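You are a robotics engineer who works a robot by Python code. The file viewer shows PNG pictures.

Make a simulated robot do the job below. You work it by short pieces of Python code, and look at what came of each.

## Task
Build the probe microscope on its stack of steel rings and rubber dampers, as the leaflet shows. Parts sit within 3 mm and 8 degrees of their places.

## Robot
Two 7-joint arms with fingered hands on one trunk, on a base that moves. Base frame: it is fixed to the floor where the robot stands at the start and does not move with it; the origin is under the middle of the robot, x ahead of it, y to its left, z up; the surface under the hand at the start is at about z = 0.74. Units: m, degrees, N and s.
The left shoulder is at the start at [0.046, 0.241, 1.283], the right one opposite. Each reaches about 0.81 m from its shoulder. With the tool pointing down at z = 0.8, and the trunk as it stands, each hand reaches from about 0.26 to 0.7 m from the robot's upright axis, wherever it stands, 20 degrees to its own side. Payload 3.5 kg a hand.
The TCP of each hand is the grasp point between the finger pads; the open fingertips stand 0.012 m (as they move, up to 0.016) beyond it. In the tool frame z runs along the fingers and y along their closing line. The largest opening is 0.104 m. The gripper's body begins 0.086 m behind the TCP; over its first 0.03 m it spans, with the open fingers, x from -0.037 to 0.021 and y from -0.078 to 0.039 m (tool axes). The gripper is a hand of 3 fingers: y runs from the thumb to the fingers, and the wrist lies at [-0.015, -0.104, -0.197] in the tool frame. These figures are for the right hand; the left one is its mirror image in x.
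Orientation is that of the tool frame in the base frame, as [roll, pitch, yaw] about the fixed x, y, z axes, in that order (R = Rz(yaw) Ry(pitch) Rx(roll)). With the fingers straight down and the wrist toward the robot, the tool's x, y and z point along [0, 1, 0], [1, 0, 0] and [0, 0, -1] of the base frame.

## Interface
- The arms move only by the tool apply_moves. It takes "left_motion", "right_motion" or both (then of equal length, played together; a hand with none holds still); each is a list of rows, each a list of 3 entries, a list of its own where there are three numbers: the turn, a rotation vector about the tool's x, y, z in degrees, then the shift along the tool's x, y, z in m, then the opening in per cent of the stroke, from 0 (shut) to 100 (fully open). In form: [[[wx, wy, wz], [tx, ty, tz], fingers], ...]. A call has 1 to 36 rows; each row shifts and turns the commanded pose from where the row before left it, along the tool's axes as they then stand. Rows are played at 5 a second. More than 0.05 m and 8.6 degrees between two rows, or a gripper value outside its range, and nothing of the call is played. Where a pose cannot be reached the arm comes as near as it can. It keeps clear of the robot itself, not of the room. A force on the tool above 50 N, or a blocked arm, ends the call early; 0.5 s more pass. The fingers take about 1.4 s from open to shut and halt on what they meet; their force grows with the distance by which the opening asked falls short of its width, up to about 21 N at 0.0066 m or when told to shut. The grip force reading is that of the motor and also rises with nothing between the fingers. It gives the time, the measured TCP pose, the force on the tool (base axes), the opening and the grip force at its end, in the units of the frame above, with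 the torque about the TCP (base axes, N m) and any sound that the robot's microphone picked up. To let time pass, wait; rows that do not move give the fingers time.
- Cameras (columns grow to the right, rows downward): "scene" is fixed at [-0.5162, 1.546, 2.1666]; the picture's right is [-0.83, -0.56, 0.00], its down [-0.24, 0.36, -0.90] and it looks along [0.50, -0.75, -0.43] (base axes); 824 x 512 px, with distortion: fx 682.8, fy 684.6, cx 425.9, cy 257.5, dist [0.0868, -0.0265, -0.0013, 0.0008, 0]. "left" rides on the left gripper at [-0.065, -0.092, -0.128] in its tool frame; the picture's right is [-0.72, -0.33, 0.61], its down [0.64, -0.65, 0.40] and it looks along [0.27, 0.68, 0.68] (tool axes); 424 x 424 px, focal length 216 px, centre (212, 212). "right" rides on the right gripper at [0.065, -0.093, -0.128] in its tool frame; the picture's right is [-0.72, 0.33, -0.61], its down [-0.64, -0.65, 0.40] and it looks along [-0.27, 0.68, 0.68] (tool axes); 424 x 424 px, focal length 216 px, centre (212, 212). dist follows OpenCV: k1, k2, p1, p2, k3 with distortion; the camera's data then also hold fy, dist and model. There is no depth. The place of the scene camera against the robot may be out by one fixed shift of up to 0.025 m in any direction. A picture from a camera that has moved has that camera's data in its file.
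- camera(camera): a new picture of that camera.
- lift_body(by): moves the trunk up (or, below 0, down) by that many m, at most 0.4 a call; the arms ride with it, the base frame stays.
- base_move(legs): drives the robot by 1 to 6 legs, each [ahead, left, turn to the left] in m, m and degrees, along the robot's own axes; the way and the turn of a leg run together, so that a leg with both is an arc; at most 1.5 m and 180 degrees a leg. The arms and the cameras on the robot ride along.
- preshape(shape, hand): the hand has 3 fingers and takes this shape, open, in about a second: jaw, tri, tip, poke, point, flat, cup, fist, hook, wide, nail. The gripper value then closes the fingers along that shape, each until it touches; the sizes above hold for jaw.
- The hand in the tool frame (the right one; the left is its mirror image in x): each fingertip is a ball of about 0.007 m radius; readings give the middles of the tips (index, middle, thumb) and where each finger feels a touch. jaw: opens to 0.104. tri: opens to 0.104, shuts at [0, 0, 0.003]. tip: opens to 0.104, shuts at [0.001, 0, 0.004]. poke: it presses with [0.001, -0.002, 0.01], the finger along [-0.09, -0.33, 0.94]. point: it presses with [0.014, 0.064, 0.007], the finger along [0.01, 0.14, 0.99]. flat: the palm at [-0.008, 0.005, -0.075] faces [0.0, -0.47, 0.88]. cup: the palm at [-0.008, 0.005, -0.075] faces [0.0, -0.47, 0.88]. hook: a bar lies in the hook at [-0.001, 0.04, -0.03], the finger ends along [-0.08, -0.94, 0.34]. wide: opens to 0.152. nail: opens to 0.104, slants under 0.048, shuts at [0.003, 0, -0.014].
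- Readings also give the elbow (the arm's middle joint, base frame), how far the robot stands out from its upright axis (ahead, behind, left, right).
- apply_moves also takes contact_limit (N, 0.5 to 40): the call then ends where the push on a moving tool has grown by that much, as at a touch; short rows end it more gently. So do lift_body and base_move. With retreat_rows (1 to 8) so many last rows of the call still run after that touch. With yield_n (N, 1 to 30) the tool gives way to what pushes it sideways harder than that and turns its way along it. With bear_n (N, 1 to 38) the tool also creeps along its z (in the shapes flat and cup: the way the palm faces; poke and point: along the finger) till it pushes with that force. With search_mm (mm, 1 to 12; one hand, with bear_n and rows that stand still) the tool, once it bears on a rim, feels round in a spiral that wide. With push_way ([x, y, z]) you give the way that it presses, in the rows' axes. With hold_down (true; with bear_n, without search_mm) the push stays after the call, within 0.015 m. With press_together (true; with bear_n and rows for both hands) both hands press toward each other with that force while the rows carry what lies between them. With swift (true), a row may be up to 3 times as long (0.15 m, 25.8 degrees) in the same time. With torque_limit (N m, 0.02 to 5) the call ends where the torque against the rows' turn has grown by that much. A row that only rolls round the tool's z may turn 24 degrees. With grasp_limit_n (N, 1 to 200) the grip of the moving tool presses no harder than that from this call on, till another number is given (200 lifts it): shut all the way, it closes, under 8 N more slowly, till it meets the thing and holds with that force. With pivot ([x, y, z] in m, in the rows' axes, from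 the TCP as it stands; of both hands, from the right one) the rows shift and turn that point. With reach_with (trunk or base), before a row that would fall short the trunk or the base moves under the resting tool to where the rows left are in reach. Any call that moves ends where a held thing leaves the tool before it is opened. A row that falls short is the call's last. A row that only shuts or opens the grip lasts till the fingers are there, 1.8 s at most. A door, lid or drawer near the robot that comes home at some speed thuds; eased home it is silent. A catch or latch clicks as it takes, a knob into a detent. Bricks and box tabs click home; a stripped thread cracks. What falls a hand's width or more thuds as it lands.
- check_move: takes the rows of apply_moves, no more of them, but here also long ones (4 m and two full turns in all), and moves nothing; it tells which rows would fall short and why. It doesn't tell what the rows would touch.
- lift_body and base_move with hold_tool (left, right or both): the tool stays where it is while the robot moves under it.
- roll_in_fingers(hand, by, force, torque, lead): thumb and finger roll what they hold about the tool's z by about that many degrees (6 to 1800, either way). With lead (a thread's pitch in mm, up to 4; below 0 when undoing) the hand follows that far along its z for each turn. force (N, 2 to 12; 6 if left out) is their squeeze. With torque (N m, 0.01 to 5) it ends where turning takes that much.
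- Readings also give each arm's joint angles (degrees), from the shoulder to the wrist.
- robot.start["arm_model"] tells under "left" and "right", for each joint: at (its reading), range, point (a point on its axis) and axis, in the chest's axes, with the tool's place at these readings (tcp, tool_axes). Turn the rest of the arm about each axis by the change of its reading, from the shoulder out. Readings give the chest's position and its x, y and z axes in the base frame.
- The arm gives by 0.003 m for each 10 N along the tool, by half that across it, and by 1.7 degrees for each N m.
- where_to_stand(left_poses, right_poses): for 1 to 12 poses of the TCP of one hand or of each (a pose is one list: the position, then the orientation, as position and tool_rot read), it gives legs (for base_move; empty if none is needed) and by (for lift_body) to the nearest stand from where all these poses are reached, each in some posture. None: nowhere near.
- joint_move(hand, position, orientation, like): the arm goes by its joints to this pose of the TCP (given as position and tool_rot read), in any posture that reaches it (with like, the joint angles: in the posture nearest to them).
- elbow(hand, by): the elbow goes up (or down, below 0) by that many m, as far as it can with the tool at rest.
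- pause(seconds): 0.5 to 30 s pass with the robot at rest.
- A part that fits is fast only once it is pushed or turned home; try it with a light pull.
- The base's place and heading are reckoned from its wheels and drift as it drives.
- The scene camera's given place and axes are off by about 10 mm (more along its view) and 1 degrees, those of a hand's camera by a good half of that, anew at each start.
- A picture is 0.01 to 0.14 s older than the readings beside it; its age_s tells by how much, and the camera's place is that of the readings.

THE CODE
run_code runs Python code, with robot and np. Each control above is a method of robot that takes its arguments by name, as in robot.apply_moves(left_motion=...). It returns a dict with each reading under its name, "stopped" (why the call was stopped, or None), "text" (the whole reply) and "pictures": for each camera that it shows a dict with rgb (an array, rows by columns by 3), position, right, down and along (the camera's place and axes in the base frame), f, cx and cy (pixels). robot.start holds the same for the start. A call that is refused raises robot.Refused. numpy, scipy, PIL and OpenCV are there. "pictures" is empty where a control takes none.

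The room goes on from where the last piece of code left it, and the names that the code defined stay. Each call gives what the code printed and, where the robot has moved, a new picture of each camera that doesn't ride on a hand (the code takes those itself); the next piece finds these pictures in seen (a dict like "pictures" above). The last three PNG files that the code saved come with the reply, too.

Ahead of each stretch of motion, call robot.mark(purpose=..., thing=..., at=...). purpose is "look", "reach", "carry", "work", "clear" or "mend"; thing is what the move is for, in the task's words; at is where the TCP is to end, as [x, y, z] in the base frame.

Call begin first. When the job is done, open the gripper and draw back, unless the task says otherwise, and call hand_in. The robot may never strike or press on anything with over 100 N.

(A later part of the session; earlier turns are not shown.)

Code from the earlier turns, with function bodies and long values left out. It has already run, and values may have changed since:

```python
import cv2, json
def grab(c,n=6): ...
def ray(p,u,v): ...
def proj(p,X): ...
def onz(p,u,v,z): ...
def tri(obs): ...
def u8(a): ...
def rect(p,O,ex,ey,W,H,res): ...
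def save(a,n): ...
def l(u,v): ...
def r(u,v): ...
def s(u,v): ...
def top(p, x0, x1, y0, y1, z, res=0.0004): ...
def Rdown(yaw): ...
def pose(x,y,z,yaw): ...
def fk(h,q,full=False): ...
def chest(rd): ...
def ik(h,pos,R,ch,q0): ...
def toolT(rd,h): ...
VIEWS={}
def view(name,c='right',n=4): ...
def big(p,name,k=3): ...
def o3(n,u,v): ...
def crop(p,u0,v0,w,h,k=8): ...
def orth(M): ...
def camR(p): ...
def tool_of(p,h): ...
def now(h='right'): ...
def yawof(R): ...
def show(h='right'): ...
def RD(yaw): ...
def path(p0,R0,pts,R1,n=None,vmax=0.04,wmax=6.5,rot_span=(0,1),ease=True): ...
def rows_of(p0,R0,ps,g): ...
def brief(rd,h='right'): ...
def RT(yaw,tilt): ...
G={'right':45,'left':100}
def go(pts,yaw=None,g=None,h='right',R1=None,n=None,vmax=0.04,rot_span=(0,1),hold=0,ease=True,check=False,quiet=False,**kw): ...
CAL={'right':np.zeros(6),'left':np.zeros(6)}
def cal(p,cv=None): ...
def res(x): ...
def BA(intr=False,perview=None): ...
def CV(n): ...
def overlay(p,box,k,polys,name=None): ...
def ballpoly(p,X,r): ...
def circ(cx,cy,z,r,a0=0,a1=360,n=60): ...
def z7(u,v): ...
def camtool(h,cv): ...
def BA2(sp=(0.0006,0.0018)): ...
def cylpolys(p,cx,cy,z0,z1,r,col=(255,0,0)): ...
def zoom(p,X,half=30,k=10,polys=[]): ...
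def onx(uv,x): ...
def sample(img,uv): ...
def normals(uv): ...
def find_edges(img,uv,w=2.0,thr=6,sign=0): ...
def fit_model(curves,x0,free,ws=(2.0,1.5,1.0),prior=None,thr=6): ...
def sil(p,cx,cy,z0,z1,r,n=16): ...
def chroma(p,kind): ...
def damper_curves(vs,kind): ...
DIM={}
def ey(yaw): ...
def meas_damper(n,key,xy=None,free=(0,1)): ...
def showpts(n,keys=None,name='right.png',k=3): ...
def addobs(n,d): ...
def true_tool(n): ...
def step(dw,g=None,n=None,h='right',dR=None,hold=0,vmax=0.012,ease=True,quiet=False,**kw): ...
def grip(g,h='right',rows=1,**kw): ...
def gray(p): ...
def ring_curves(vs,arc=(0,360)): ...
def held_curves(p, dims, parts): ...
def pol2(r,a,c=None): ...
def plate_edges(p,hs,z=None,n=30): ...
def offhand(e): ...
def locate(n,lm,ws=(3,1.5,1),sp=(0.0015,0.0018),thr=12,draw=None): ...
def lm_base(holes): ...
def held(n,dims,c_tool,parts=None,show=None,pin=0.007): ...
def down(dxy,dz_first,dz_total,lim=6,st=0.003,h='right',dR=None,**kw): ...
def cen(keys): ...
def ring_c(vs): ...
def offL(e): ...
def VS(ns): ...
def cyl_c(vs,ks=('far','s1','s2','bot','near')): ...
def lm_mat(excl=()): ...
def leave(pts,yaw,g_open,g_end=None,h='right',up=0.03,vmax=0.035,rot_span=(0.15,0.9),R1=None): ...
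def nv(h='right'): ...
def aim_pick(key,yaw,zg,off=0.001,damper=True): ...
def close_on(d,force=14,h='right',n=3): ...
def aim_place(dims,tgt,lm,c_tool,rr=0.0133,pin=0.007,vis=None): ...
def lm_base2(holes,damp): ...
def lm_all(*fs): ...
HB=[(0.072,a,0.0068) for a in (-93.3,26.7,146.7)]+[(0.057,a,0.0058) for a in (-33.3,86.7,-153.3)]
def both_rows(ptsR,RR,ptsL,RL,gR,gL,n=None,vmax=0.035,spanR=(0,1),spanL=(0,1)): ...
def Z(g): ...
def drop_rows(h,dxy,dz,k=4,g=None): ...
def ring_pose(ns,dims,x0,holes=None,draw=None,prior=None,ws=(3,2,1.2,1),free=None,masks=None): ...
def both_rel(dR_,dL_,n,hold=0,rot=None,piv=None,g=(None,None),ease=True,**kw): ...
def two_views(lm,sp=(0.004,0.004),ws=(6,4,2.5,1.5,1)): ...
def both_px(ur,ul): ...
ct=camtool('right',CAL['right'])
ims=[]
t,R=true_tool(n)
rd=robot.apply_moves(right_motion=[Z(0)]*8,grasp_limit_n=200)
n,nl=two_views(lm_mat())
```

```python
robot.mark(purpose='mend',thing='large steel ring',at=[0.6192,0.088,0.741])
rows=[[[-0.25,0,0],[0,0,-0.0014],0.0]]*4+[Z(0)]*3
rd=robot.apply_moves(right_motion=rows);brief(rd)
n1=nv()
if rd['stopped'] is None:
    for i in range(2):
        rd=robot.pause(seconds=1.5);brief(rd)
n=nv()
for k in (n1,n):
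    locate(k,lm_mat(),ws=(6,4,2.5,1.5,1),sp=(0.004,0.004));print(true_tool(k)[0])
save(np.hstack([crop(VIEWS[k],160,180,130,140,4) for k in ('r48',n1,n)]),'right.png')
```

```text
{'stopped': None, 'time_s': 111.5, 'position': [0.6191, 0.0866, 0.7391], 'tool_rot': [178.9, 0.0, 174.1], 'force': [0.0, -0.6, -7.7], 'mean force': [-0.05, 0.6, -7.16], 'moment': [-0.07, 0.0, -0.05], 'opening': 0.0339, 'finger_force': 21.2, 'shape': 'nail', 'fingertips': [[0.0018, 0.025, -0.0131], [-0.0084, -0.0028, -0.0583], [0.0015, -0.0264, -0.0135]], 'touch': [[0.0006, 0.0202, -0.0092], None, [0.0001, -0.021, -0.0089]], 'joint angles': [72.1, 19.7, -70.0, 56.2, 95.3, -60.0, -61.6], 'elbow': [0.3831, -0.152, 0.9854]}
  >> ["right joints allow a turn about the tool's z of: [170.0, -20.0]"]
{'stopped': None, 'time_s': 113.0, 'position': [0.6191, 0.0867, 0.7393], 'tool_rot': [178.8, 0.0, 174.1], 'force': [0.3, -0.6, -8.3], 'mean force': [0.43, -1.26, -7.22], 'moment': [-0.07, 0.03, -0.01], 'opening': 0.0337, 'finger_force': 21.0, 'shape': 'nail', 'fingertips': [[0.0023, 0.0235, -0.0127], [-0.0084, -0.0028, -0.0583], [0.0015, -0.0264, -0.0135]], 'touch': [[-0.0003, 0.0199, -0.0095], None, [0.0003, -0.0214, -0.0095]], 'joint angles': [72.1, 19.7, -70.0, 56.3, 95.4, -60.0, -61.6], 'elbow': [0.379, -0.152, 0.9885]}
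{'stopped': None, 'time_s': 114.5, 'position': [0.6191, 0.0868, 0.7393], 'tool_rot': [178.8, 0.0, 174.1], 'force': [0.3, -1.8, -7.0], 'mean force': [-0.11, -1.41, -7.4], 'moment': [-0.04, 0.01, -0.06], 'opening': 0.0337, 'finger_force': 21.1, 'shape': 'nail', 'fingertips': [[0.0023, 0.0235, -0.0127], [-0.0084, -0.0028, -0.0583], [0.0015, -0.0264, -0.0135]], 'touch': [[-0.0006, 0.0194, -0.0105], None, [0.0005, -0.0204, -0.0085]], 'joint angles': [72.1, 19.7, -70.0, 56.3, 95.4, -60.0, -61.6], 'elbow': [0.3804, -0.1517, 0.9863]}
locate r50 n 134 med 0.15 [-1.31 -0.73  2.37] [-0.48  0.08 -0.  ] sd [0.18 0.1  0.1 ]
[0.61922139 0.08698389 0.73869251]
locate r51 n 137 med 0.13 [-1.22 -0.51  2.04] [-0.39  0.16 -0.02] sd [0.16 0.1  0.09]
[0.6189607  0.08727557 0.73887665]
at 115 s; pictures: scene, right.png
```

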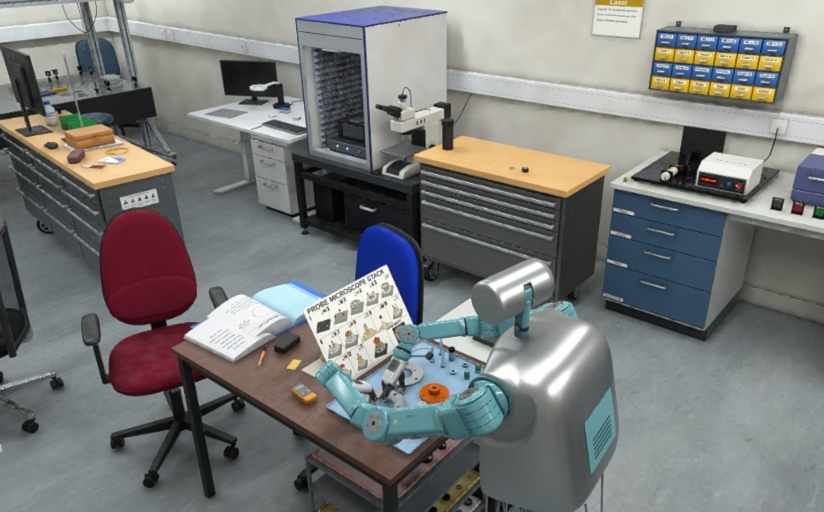

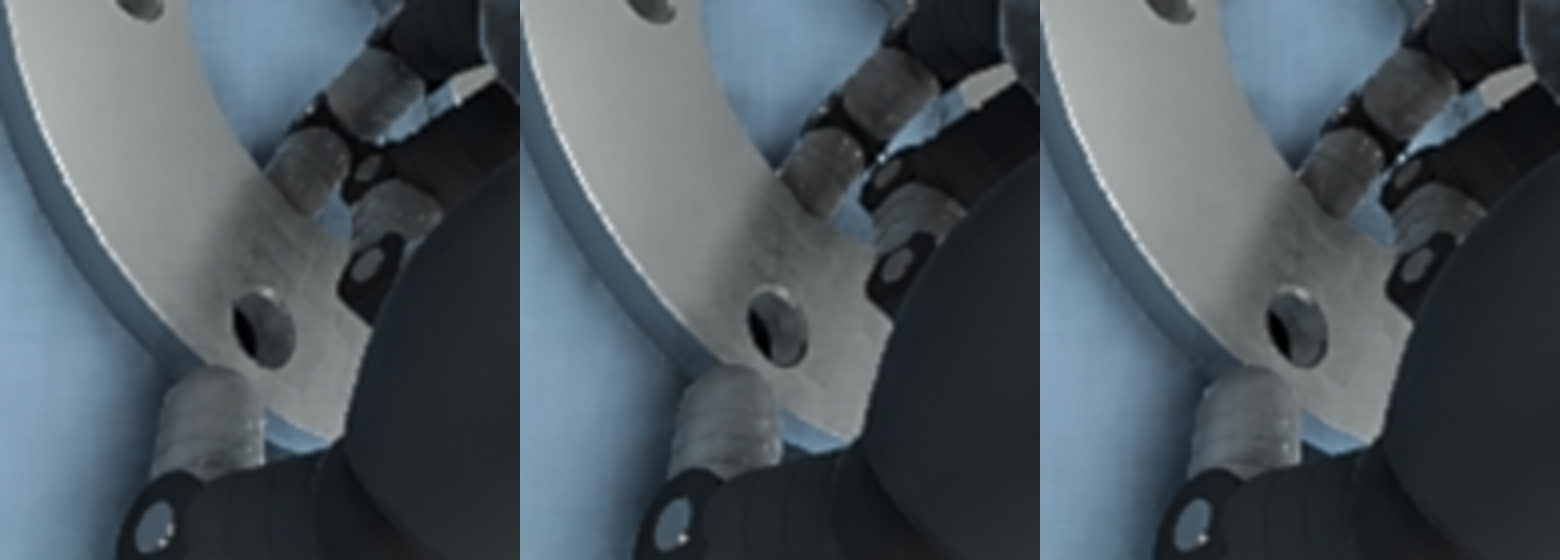

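```python
def shift(a,b,box):
    u0,v0,w,h=box
    A=gray(VIEWS[a])[v0:v0+h,u0:u0+w];B=gray(VIEWS[b])[v0:v0+h,u0:u0+w]
    A=cv2.GaussianBlur(A,(0,0),0.7);B=cv2.GaussianBlur(B,(0,0),0.7)
    _,M=cv2.findTransformECC(A,B,np.eye(2,3,dtype=np.float32),cv2.MOTION_TRANSLATION,(3,100,1e-6),None,1)
    return np.round(M[:,2],2)
for a,b in (('r48','r50'),('r50','r51')):
    print(a,b,'hole',shift(a,b,(213,247,26,30)),'far ring',shift(a,b,(150,130,70,60)),'tube',shift(a,b,(20,80,90,90)),'thumb',shift(a,b,(194,268,36,40)))
big(VIEWS['r51'],'right.png',2)
```

```text
r48 r50 hole [-1.38 -0.22] far ring [-1.79  1.29] tube [-0.01  1.79] thumb [-0.8  -0.39]
r50 r51 hole [-0.22  0.  ] far ring [-0.08  0.23] tube [-0.02  1.01] thumb [-0.24  0.05]
at 115 s; pictures: right.png
```

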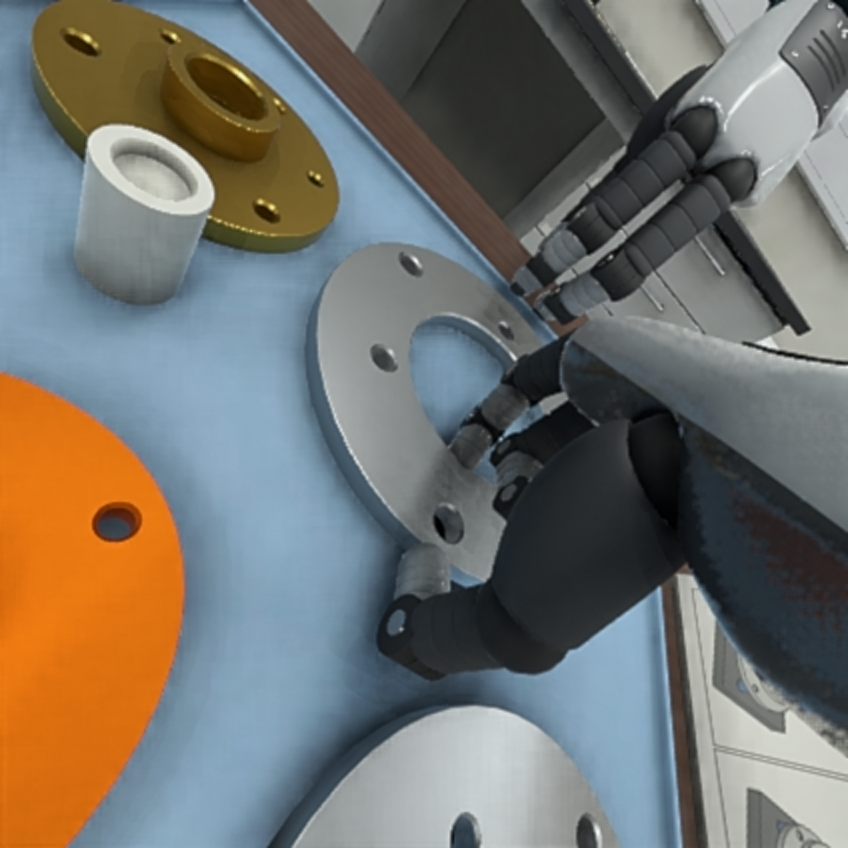

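```python
robot.mark(purpose='work',thing='large steel ring, slid clear of the tray rim',at=[0.607,0.071,0.739])
rd=step([[-0.012,-0.0175,0.0]],n=7,hold=1)
rd=robot.preshape(shape='nail',hand='left')
rd=grip(46,h='left',rows=4)
n,nl=two_views(lm_mat())
t,R=true_tool(n);c0=t+R@[0.001,0.0645,0]
xb=ring_pose([nl,n],DIM['big'],np.r_[c0[:2],0.7527,0,0,np.radians(-0.2)],HB,'left.png',ws=(4,3,2,1.2,1),free=[0,1,5])
```

```text
{'stopped': None, 'time_s': 117.1, 'position': [0.6073, 0.0692, 0.7432], 'tool_rot': [179.0, 0.0, 173.9], 'force': [0.8, -0.7, -7.9], 'moment': [-0.18, 0.01, -0.07], 'opening': 0.0336, 'finger_force': 20.7, 'shape': 'nail', 'fingertips': [[0.0032, 0.024, -0.0131], [-0.0084, -0.0028, -0.0583], [0.0016, -0.0261, -0.0144]], 'touch': [[0.0012, 0.0202, -0.0112], None, [0.0004, -0.0219, -0.0095]], 'joint angles': [71.0, 24.5, -69.7, 62.9, 94.7, -60.1, -59.3], 'elbow': [0.3714, -0.1757, 0.985]}
  >> ["right joints allow a turn about the tool's z of: [180.0, -30.0]"]
  at [0.6069 0.0705 0.7438] err mm [0.8 1.  3.3] rot err [-0.17  0.13 -0.04]
{'stopped': None, 'time_s': 119.9, 'position': [0.6241, 0.239, 0.7848], 'tool_rot': [179.5, 0.0, -6.0], 'force': [0.2, -0.9, -0.3], 'mean force': [0.05, 0.01, 0.06], 'moment': [0.02, 0.03, 0.03], 'opening': 0.0472, 'finger_force': 0.1, 'shape': 'nail', 'fingertips': [[-0.0013, 0.0313, -0.0132], [0.009, -0.0041, -0.0465], [-0.0015, -0.0313, -0.0139]], 'joint angles': [68.6, 8.1, -38.5, 48.4, 71.8, -85.1, -74.2], 'elbow': [0.3851, 0.429, 0.9797]}
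  >> ["left joints allow a turn about the tool's z of: [10.0, -180.0]"]
locate r52 n 148 med 0.14 [-1.69 -0.37  2.2 ] [-0.28  0.1   0.09] sd [0.13 0.1  0.11]
locate l53 n 390 med 0.2 [ 2.97 -2.29  1.17] [-0.13 -0.28  0.23] sd [0.27 0.12 0.28]
r52 [0.6079 0.0711 0.7426] [178.53  -0.22 173.81]
l53 [0.6265 0.2399 0.7838] [179.51   0.35  -6.13]
ring [0.6144 0.1349 0.7527] tilt [0. 0.] spin -2.56 (249, 0.33)
at 120 s; pictures: scene, left.png
```

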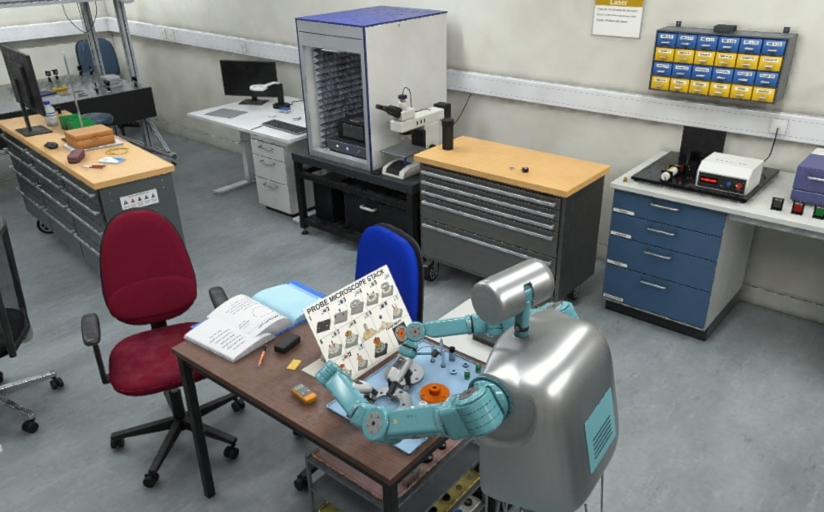

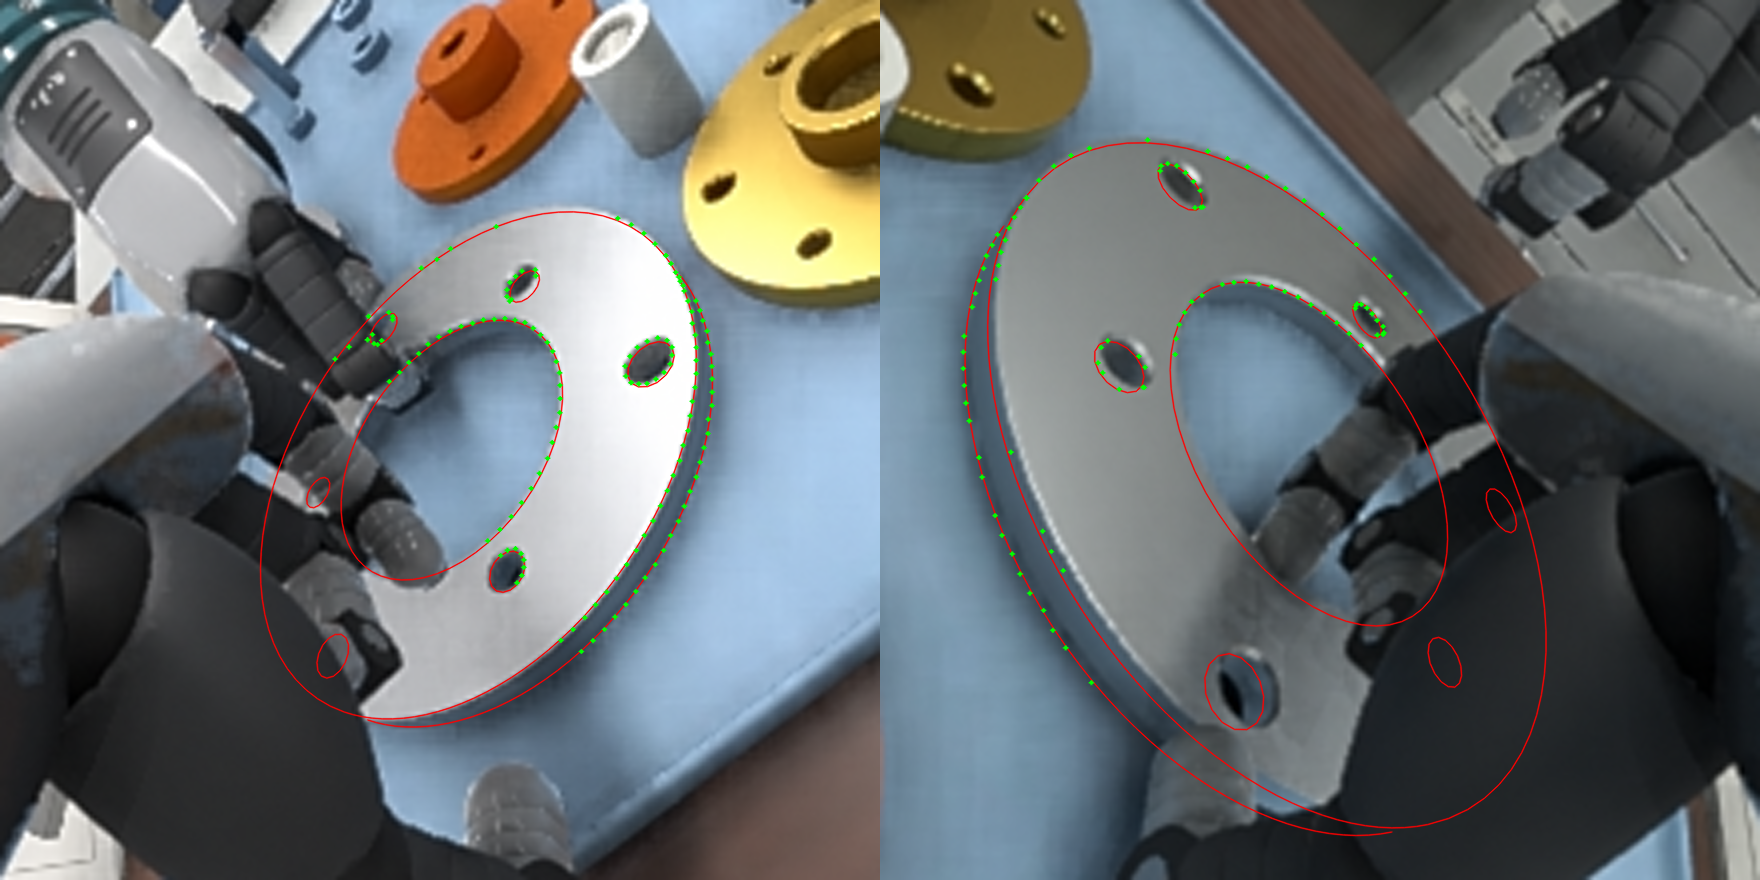

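```python
xb=ring_pose([nl,n],DIM['big'],np.r_[0.6144,0.1349,0.7548,np.radians(-1.5),0,np.radians(-1.5)],HB,'left.png')
tr,_=true_tool(n);tl,Rl_=true_tool(nl)
ax=(xb[:2]-tr[:2]-np.array([-0.0014,0]));print('axis',np.degrees(np.arctan2(ax[1],ax[0])),np.linalg.norm(ax))
ax/=np.linalg.norm(ax)
tgL=xb[:2]+0.0652*ax+np.array([0.0013,0]);print(tgL,tl)
robot.mark(purpose='reach',thing='large steel ring, left side',at=[*tgL,0.737])
d=tgL-tl[:2]
rd=step([[d[0]*0.8,d[1]*0.8,-0.012],[d[0],d[1],-0.029]],n=5,h='left')
nl=nv('left');locate(nl,lm_mat(),ws=(6,4,2.5,1.5,1),sp=(0.004,0.004));tl,_=true_tool(nl);print(tl,tgL-tl[:2])
n=nv();save(np.hstack([crop(VIEWS[nl],110,140,160,180,5),crop(VIEWS[n],160,100,160,180,5)]),'right.png')
```

```text
ring [0.6143 0.1354 0.7542] tilt [-0.8   0.33] spin -2.24 (311, 0.2)
axis 83.08408730880474 0.06476352140203276
[0.62341574 0.20012321] [0.62646433 0.23993754 0.78381262]
{'stopped': None, 'time_s': 121.3, 'position': [0.6224, 0.198, 0.7565], 'tool_rot': [179.4, 0.0, -6.0], 'force': [0.2, -0.6, 0.0], 'moment': [-0.02, -0.04, 0.01], 'opening': 0.0475, 'finger_force': 0.1, 'shape': 'nail', 'fingertips': [[-0.0013, 0.0313, -0.0132], [0.009, -0.0041, -0.0465], [-0.0008, -0.0316, -0.0146]], 'joint angles': [68.5, 2.0, -39.8, 40.9, 69.7, -79.8, -76.2], 'elbow': [0.3841, 0.3971, 0.9774]}
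  >> ["left joints allow a turn about the tool's z of: [10.0, -170.0]"]
  at [0.6207 0.1971 0.7549] err mm [-0.6 -1.5 -1.2] rot err [-0.09  0.06  0.04]
locate l54 n 395 med 0.2 [ 3.6  -3.55 -0.14] [-0.1  -0.32  0.28] sd [0.17 0.08 0.19]
[0.62338899 0.199822   0.75480094] [2.67513163e-05 3.01209772e-04]
at 121 s; pictures: scene, left.png, right.png
```

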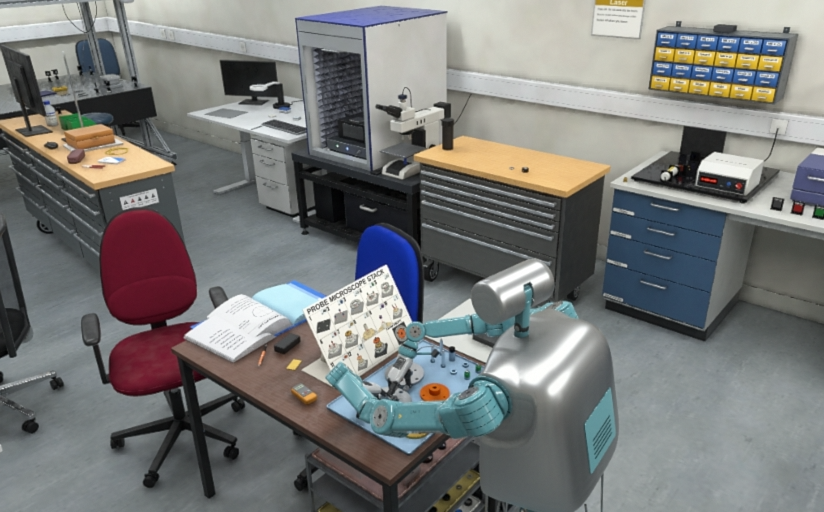

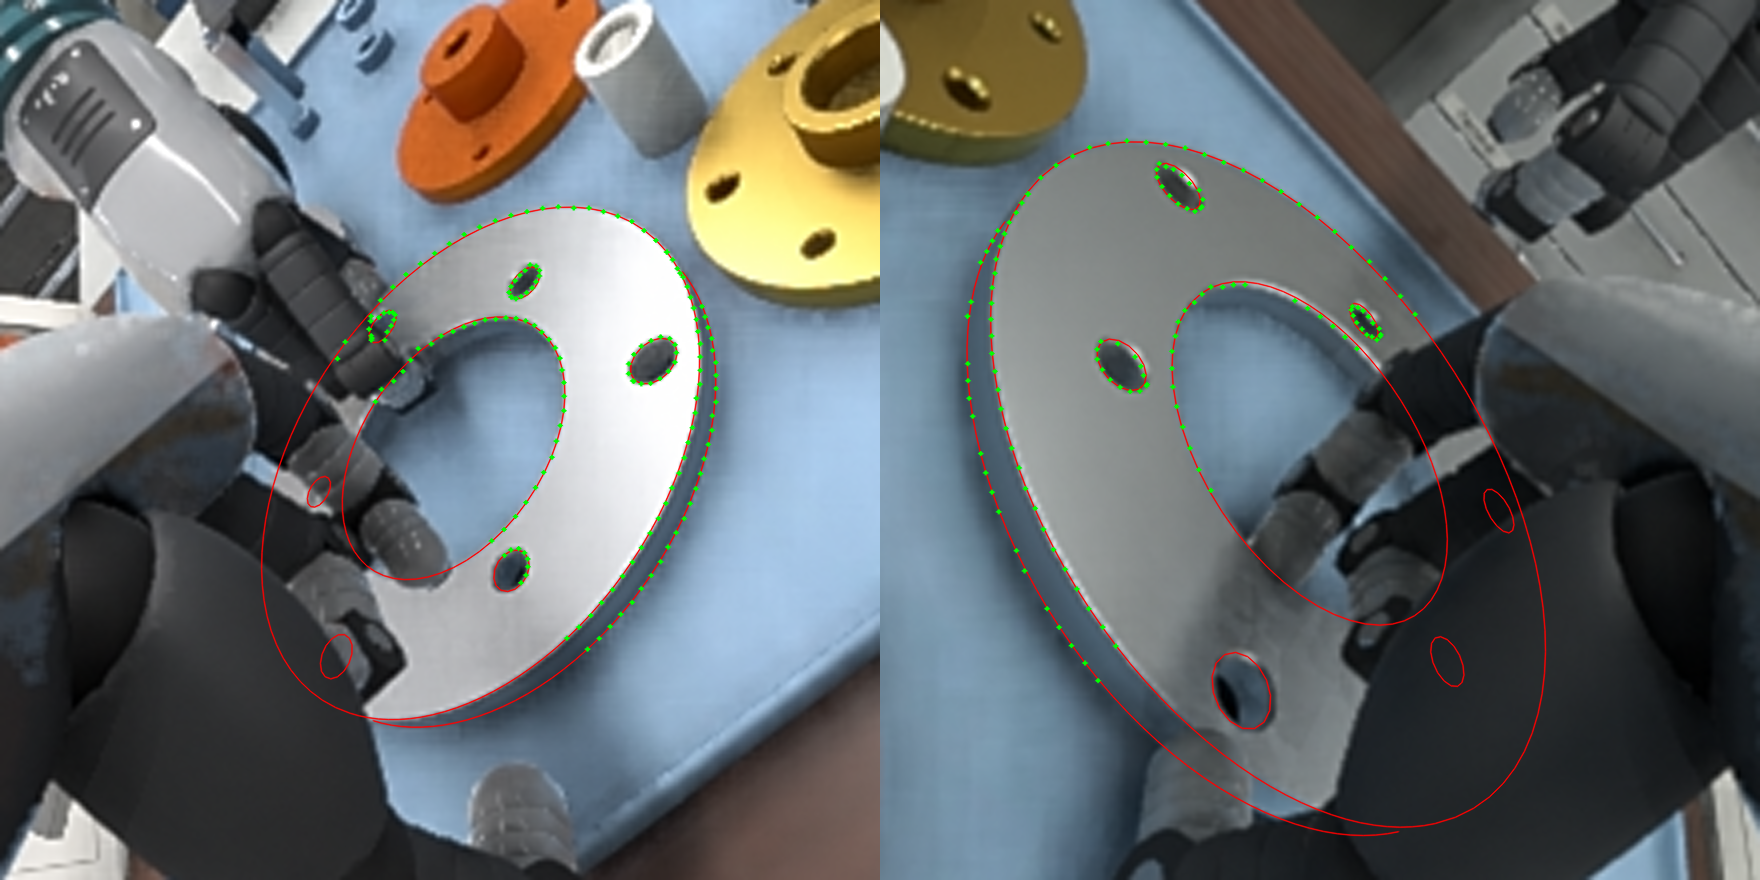

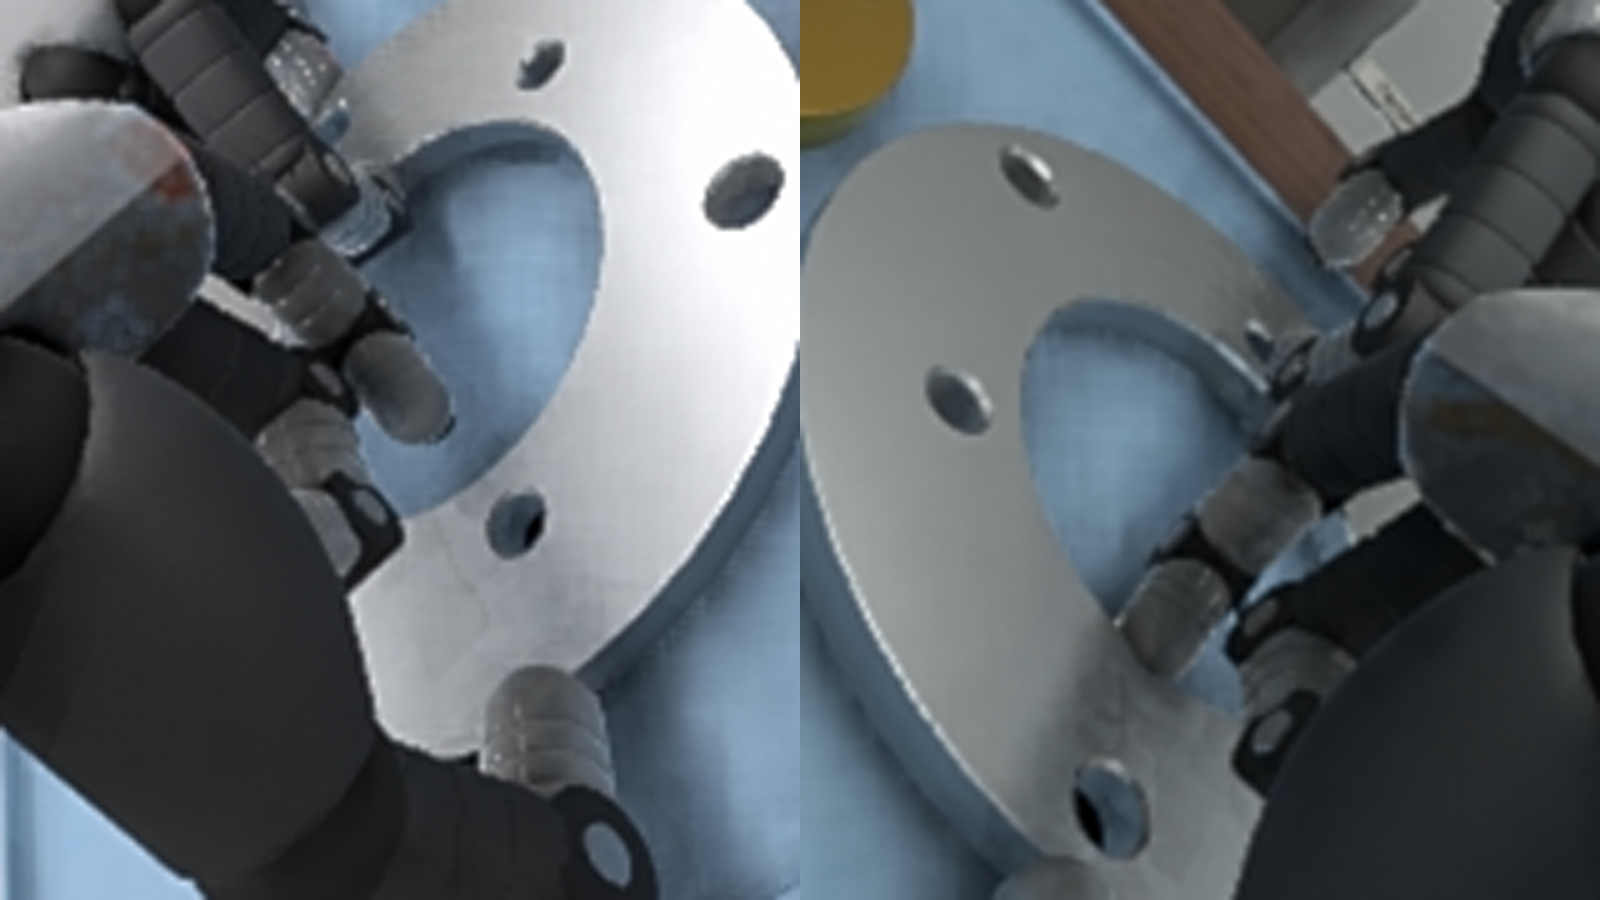

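```python
G['left']=46
rd=down([0,0.0002],0.007,0.0215,lim=4,st=0.003,h='left');brief(rd)
rd=robot.apply_moves(left_motion=[[[0,0,0],[0,0,0.0018],46.0],Z(46),Z(46)]);brief(rd,'left')
nl=nv('left');locate(nl,lm_mat(),ws=(6,4,2.5,1.5,1),sp=(0.004,0.004));print(true_tool(nl)[0])
save(crop(VIEWS[nl],110,140,160,180,5),'left.png')
```

```text
{'stopped': "stopped in row 7 (left hand): the force on the tool changed by as much as was asked; the commanded pose now lies on the row's line, as far along as the tool got", 'time_s': 123.4, 'position': [0.623, 0.1981, 0.7396], 'tool_rot': [179.5, 0.0, -6.0], 'force': [-0.9, -0.5, 1.8], 'moment': [0.06, 0.0, -0.01], 'opening': 0.0477, 'finger_force': 0.0, 'shape': 'nail', 'fingertips': [[-0.0013, 0.0313, -0.0132], [0.009, -0.0041, -0.0465], [-0.0019, -0.032, -0.014]], 'touch': [None, None, [0.0026, -0.0264, -0.006]], 'joint angles': [68.7, 0.6, -39.7, 35.8, 69.6, -77.7, -79.8], 'elbow': [0.3884, 0.3888, 0.9768]}
  >> ["left joints allow a turn about the tool's z of: [0.0, -170.0]", "stopped in row 7 (left hand): the force on the tool changed by as much as was asked; the commanded pose now lies on the row's line, as far along as the tool got"]
  moved mm [  2.2   2.4 -15.5] at [0.6229 0.1995 0.7394]
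{'stopped': "stopped in row 7 (left hand): the force on the tool changed by as much as was asked; the commanded pose now lies on the row's line, as far along as the tool got", 'time_s': 123.4, 'position': [0.6071, 0.0697, 0.7436], 'tool_rot': [178.8, 0.0, 174.0], 'force': [0.4, -0.6, -7.4], 'moment': [-0.09, -0.01, -0.05], 'opening': 0.0336, 'finger_force': 21.2, 'shape': 'nail', 'fingertips': [[0.0032, 0.024, -0.0131], [-0.0084, -0.0028, -0.0583], [0.0016, -0.0261, -0.0144]], 'touch': [[0.0007, 0.0197, -0.0105], None, [0.0015, -0.0209, -0.0092]], 'joint angles': [70.9, 24.5, -69.6, 62.9, 94.8, -60.0, -59.5], 'elbow': [0.3714, -0.1757, 0.985]}
  >> ["left joints allow a turn about the tool's z of: [0.0, -170.0]", "stopped in row 7 (left hand): the force on the tool changed by as much as was asked; the commanded pose now lies on the row's line, as far along as the tool got"]
{'stopped': None, 'time_s': 124.1, 'position': [0.6228, 0.1981, 0.7395], 'tool_rot': [179.7, 0.0, -5.9], 'force': [-0.4, -0.8, 2.9], 'mean force': [0.39, -0.36, 2.98], 'moment': [0.07, -0.01, -0.01], 'opening': 0.0477, 'finger_force': 0.1, 'shape': 'nail', 'fingertips': [[-0.0013, 0.0313, -0.0132], [0.009, -0.0041, -0.0465], [-0.0019, -0.032, -0.014]], 'touch': [None, None, [0.003, -0.0269, -0.0065]], 'joint angles': [68.7, 0.5, -39.7, 35.8, 69.5, -77.7, -79.8], 'elbow': [0.3884, 0.3888, 0.9768]}
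  >> ["left joints allow a turn about the tool's z of: [0.0, -160.0]"]
locate l56 n 383 med 0.21 [ 1.9  -1.44  1.43] [-0.06 -0.24  0.33] sd [0.15 0.08 0.17]
[0.62341203 0.20020491 0.73769842]
at 124 s; pictures: scene, left.png
```

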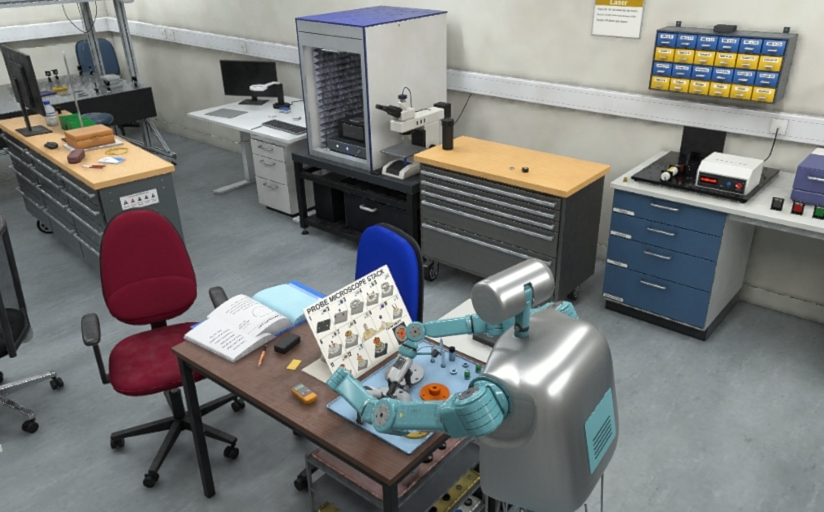

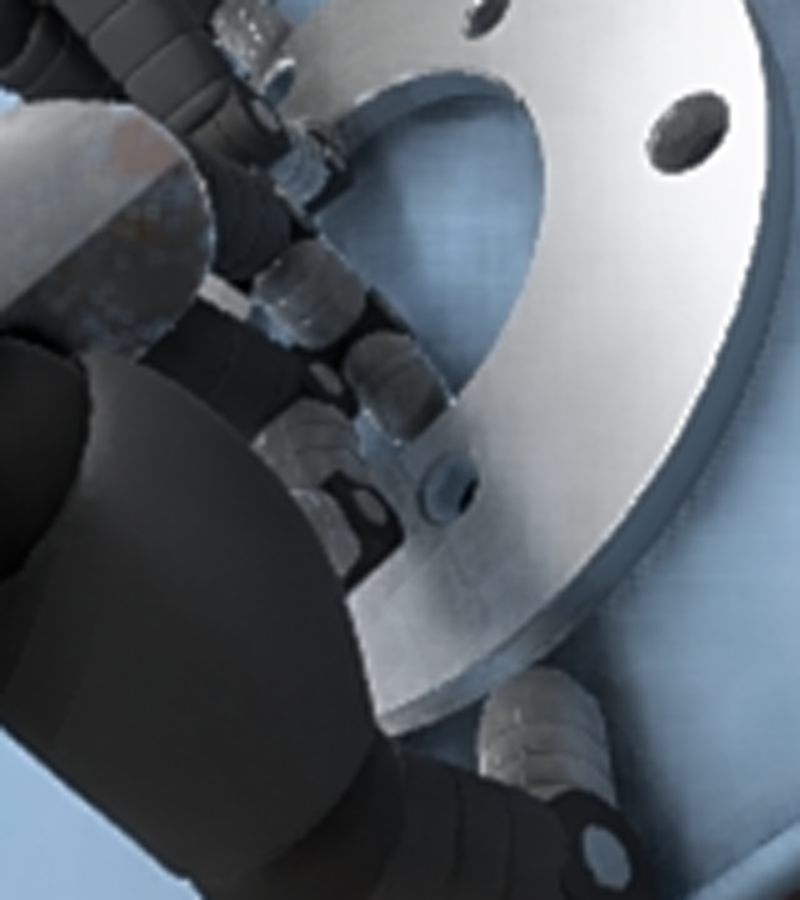

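```python
rd=robot.apply_moves(left_motion=[[[0,0,0],[0,0,0.0006],0.0]]+[Z(0)]*7,grasp_limit_n=200);brief(rd,'left');G['left']=0
assert rd['left_finger_force']>18
robot.mark(purpose='carry',thing='large steel ring',at=[0.608,0.071,0.746])
rl=[[[0,0,0],[0,0,-0.0105*f],0.0] for f in (0.15,0.25,0.25,0.2,0.15)]+[Z(0)]*3
rr=[[[0.9*f,0,0],[0,0,-0.003*f],0.0] for f in (0,0.1,0.3,0.35,0.25)]+[Z(0)]*3
rd=robot.apply_moves(right_motion=rr,left_motion=rl);brief(rd);brief(rd,'left')
n,nl=two_views(lm_mat())
def held_ring(n,nl,spin,dz=0.0128,draw='left.png',dims=None,holes=None):
    tr,Rr=true_tool(n);tl,Rl=true_tool(nl);c0=(tr+tl)/2+[0,0,dz]
    v=tl-tr;tilt=np.cross([0,0,1],[-v[0]*v[2],-v[1]*v[2],v[0]**2+v[1]**2])/(v[0]**2+v[1]**2)
    c0[:2]+=(Rr@[0.0013,0,0])[:2]
    x=ring_pose([nl,n],DIM['big'] if dims is None else dims,np.r_[c0,tilt[:2],np.radians(spin)],HB if holes is None else holes,draw,ws=(4,3,2,1.2,1))
    print('ring in right tool',np.round(Rr.T@(x[:3]-tr),4),'left tool',np.round(Rl.T@(x[:3]-tl),4))
    return x
xb=held_ring(n,nl,-2.2)
```

```text
{'stopped': None, 'time_s': 126.3, 'position': [0.622, 0.1982, 0.7389], 'tool_rot': [179.6, 0.1, -6.0], 'force': [1.2, -2.5, 2.2], 'mean force': [0.38, -1.63, 2.47], 'moment': [0.04, 0.03, -0.11], 'opening': 0.0364, 'finger_force': 21.7, 'shape': 'nail', 'fingertips': [[-0.0013, 0.0255, -0.0135], [0.0079, -0.0046, -0.0577], [-0.0012, -0.0254, -0.0143]], 'touch': [[-0.0013, 0.0205, -0.0116], None, [-0.0021, -0.021, -0.0109]], 'joint angles': [68.8, 0.3, -39.6, 35.2, 69.6, -77.6, -80.2], 'elbow': [0.3823, 0.3859, 0.9791]}
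  >> ["left joints allow a turn about the tool's z of: [0.0, -160.0]"]
{'stopped': None, 'time_s': 128.0, 'position': [0.6089, 0.0698, 0.749], 'tool_rot': [179.4, -0.1, 174.0], 'force': [0.5, 2.2, -3.8], 'mean force': [0.65, 2.55, -4.69], 'moment': [0.13, -0.03, 0.0], 'opening': 0.0336, 'finger_force': 21.4, 'shape': 'nail', 'fingertips': [[0.0032, 0.024, -0.0131], [-0.0084, -0.0028, -0.0583], [0.0009, -0.0263, -0.0145]], 'touch': [[0.0001, 0.021, -0.0089], None, [-0.0001, -0.021, -0.0098]], 'joint angles': [71.6, 24.4, -69.7, 63.2, 94.6, -60.6, -58.7], 'elbow': [0.374, -0.1771, 0.9892]}
  >> ["left joints allow a turn about the tool's z of: [0.0, -170.0]", "right joints allow a turn about the tool's z of: [180.0, -30.0]"]
{'stopped': None, 'time_s': 128.0, 'position': [0.622, 0.1986, 0.7439], 'tool_rot': [179.8, 0.1, -6.0], 'force': [-0.4, -3.5, -8.0], 'mean force': [-0.5, -2.39, -7.65], 'moment': [0.11, -0.01, -0.03], 'opening': 0.0349, 'finger_force': 20.8, 'shape': 'nail', 'fingertips': [[-0.001, 0.025, -0.0133], [0.0082, -0.0031, -0.0579], [-0.0018, -0.0256, -0.0146]], 'touch': [[0.0002, 0.0213, -0.0117], None, [-0.0021, -0.0187, -0.0107]], 'joint angles': [68.3, 1.3, -39.7, 38.5, 69.3, -78.7, -78.1], 'elbow': [0.3842, 0.3908, 0.9758]}
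  >> ["left joints allow a turn about the tool's z of: [0.0, -170.0]", "right joints allow a turn about the tool's z of: [180.0, -30.0]"]
locate r57 n 148 med 0.14 [-1.56  0.67  1.65] [-0.29  0.25  0.05] sd [0.14 0.12 0.11]
locate l58 n 395 med 0.2 [ 4.06 -3.17  1.18] [ 0.04 -0.18  0.38] sd [0.15 0.07 0.16]
r57 [0.6089 0.0719 0.7471] [178.91  -0.32 173.89]
l58 [0.6228 0.2001 0.7437] [179.74   0.34  -6.21]
ring [0.6144 0.1363 0.7589] tilt [ 0.03 -0.81] spin -0.82 (280, 0.18)
ring in right tool [ 0.0015  0.0648 -0.0106] left tool [-0.0015  0.0645 -0.0149]
at 128 s; pictures: scene, left.png
```

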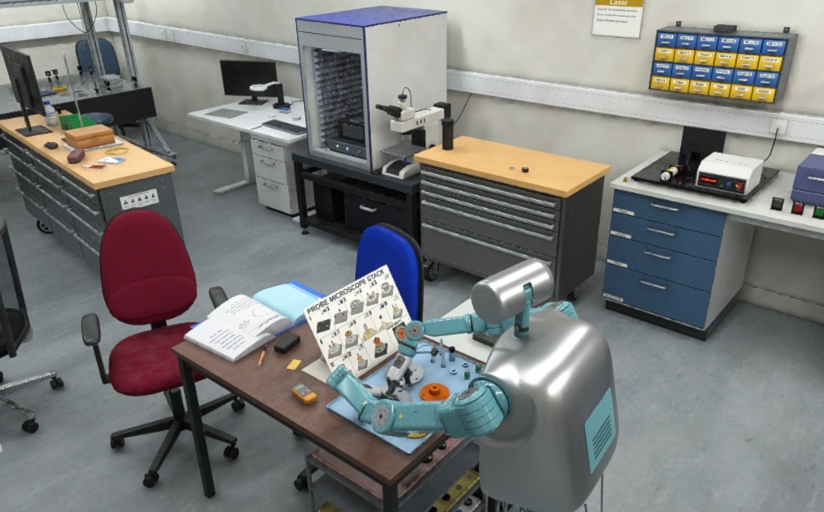

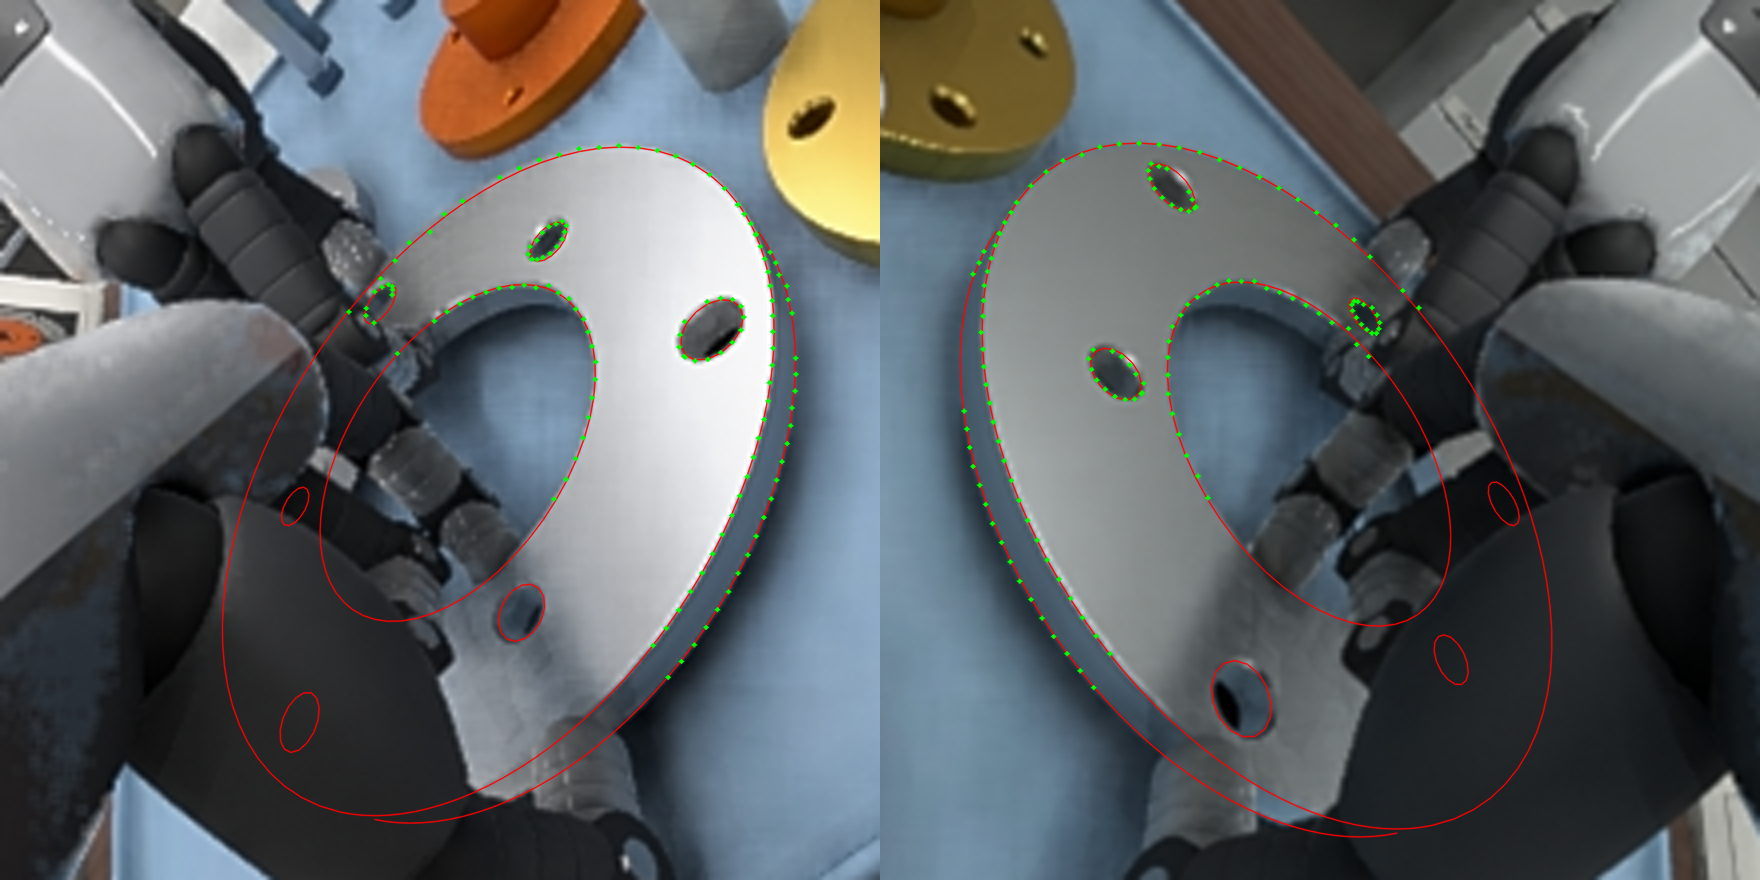

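```python
def both_path(offs,n,hold=0,check=False,**kw):
    mo={}
    for h in ('right','left'):
        p0,R0=now(h);ps=path(p0,R0,[p0+np.array(o) for o in offs],R0,n=n);ps+=[ps[-1]]*hold
        mo[h+'_motion']=rows_of(p0,R0,ps,G[h])
    if check: t_=robot.check_move(**mo)['text'];print(t_);assert 'every row' in t_
    rd=robot.apply_moves(**mo,**kw);brief(rd);brief(rd,'left');return rd
robot.mark(purpose='carry',thing='large steel ring',at=[0.44,-0.50,0.80])
rd=both_path([[-0.002,0,0.03],[-0.028,0,0.078]],10,hold=2,check=True)
n,nl=two_views(lm_mat())
xb=held_ring(n,nl,-0.8)
print(rd['robot x, y, heading'],now('right')[0],now('left')[0])
```

```text
every row is in reach
left fingertips at the last pose, as now bent (base frame): [[0.59, 0.174, 0.839], [0.602, 0.202, 0.883], [0.594, 0.224, 0.84]]
right fingertips at the last pose, as now bent (base frame): [[0.579, 0.094, 0.838], [0.588, 0.066, 0.883], [0.576, 0.044, 0.839]]
{'stopped': None, 'time_s': 130.5, 'position': [0.5812, 0.0706, 0.8266], 'tool_rot': [179.4, 0.0, 174.1], 'force': [0.5, 3.1, -3.9], 'mean force': [0.26, 2.84, -3.29], 'moment': [0.13, -0.02, 0.0], 'opening': 0.0336, 'finger_force': 20.9, 'shape': 'nail', 'fingertips': [[0.0026, 0.0239, -0.0139], [-0.0084, -0.0028, -0.0583], [0.0009, -0.0263, -0.0145]], 'touch': [[0.0005, 0.02, -0.009], None, [-0.0001, -0.0209, -0.0103]], 'joint angles': [75.6, 32.3, -68.1, 82.2, 92.6, -65.1, -43.9], 'elbow': [0.367, -0.2152, 1.0161]}
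  >> ["left joints allow a turn about the tool's z of: [30.0, -160.0]", "right joints allow a turn about the tool's z of: [220.0, -70.0]"]
{'stopped': None, 'time_s': 130.5, 'position': [0.5927, 0.199, 0.8241], 'tool_rot': [179.9, 0.0, -6.0], 'force': [-1.2, -4.0, -9.7], 'mean force': [-0.75, -2.84, -7.97], 'moment': [0.14, 0.02, 0.01], 'opening': 0.0347, 'finger_force': 21.0, 'shape': 'nail', 'fingertips': [[-0.0025, 0.0249, -0.013], [0.0079, -0.0022, -0.0592], [-0.0018, -0.0256, -0.0146]], 'touch': [[0.0007, 0.0213, -0.0113], None, [-0.0026, -0.0194, -0.0112]], 'joint angles': [65.5, 8.2, -38.4, 65.6, 69.4, -88.9, -59.8], 'elbow': [0.3786, 0.4303, 0.9643]}
  >> ["left joints allow a turn about the tool's z of: [30.0, -160.0]", "right joints allow a turn about the tool's z of: [220.0, -70.0]"]
locate r59 n 153 med 0.16 [-1.56  0.4   1.45] [-0.19  0.17  0.02] sd [0.33 0.3  0.23]
locate l60 n 340 med 0.18 [ 3.68 -1.9   0.88] [-0.08 -0.38  0.23] sd [0.34 0.11 0.3 ]
r59 [0.5798 0.0719 0.8252] [178.99  -0.28 173.96]
l60 [0.5948 0.2003 0.8235] [179.79   0.41  -6.17]
ring [0.5853 0.1361 0.8383] tilt [ 0.63 -1.27] spin -1.47 (283, 0.27)
ring in right tool [ 0.0013  0.0647 -0.012 ] left tool [-0.0026  0.0648 -0.0146]
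[0.0285, 0.163, 0.2] [0.57846142 0.07119561 0.82652107] [0.59221013 0.19908333 0.82467469]
at 131 s; pictures: scene, left.png
```

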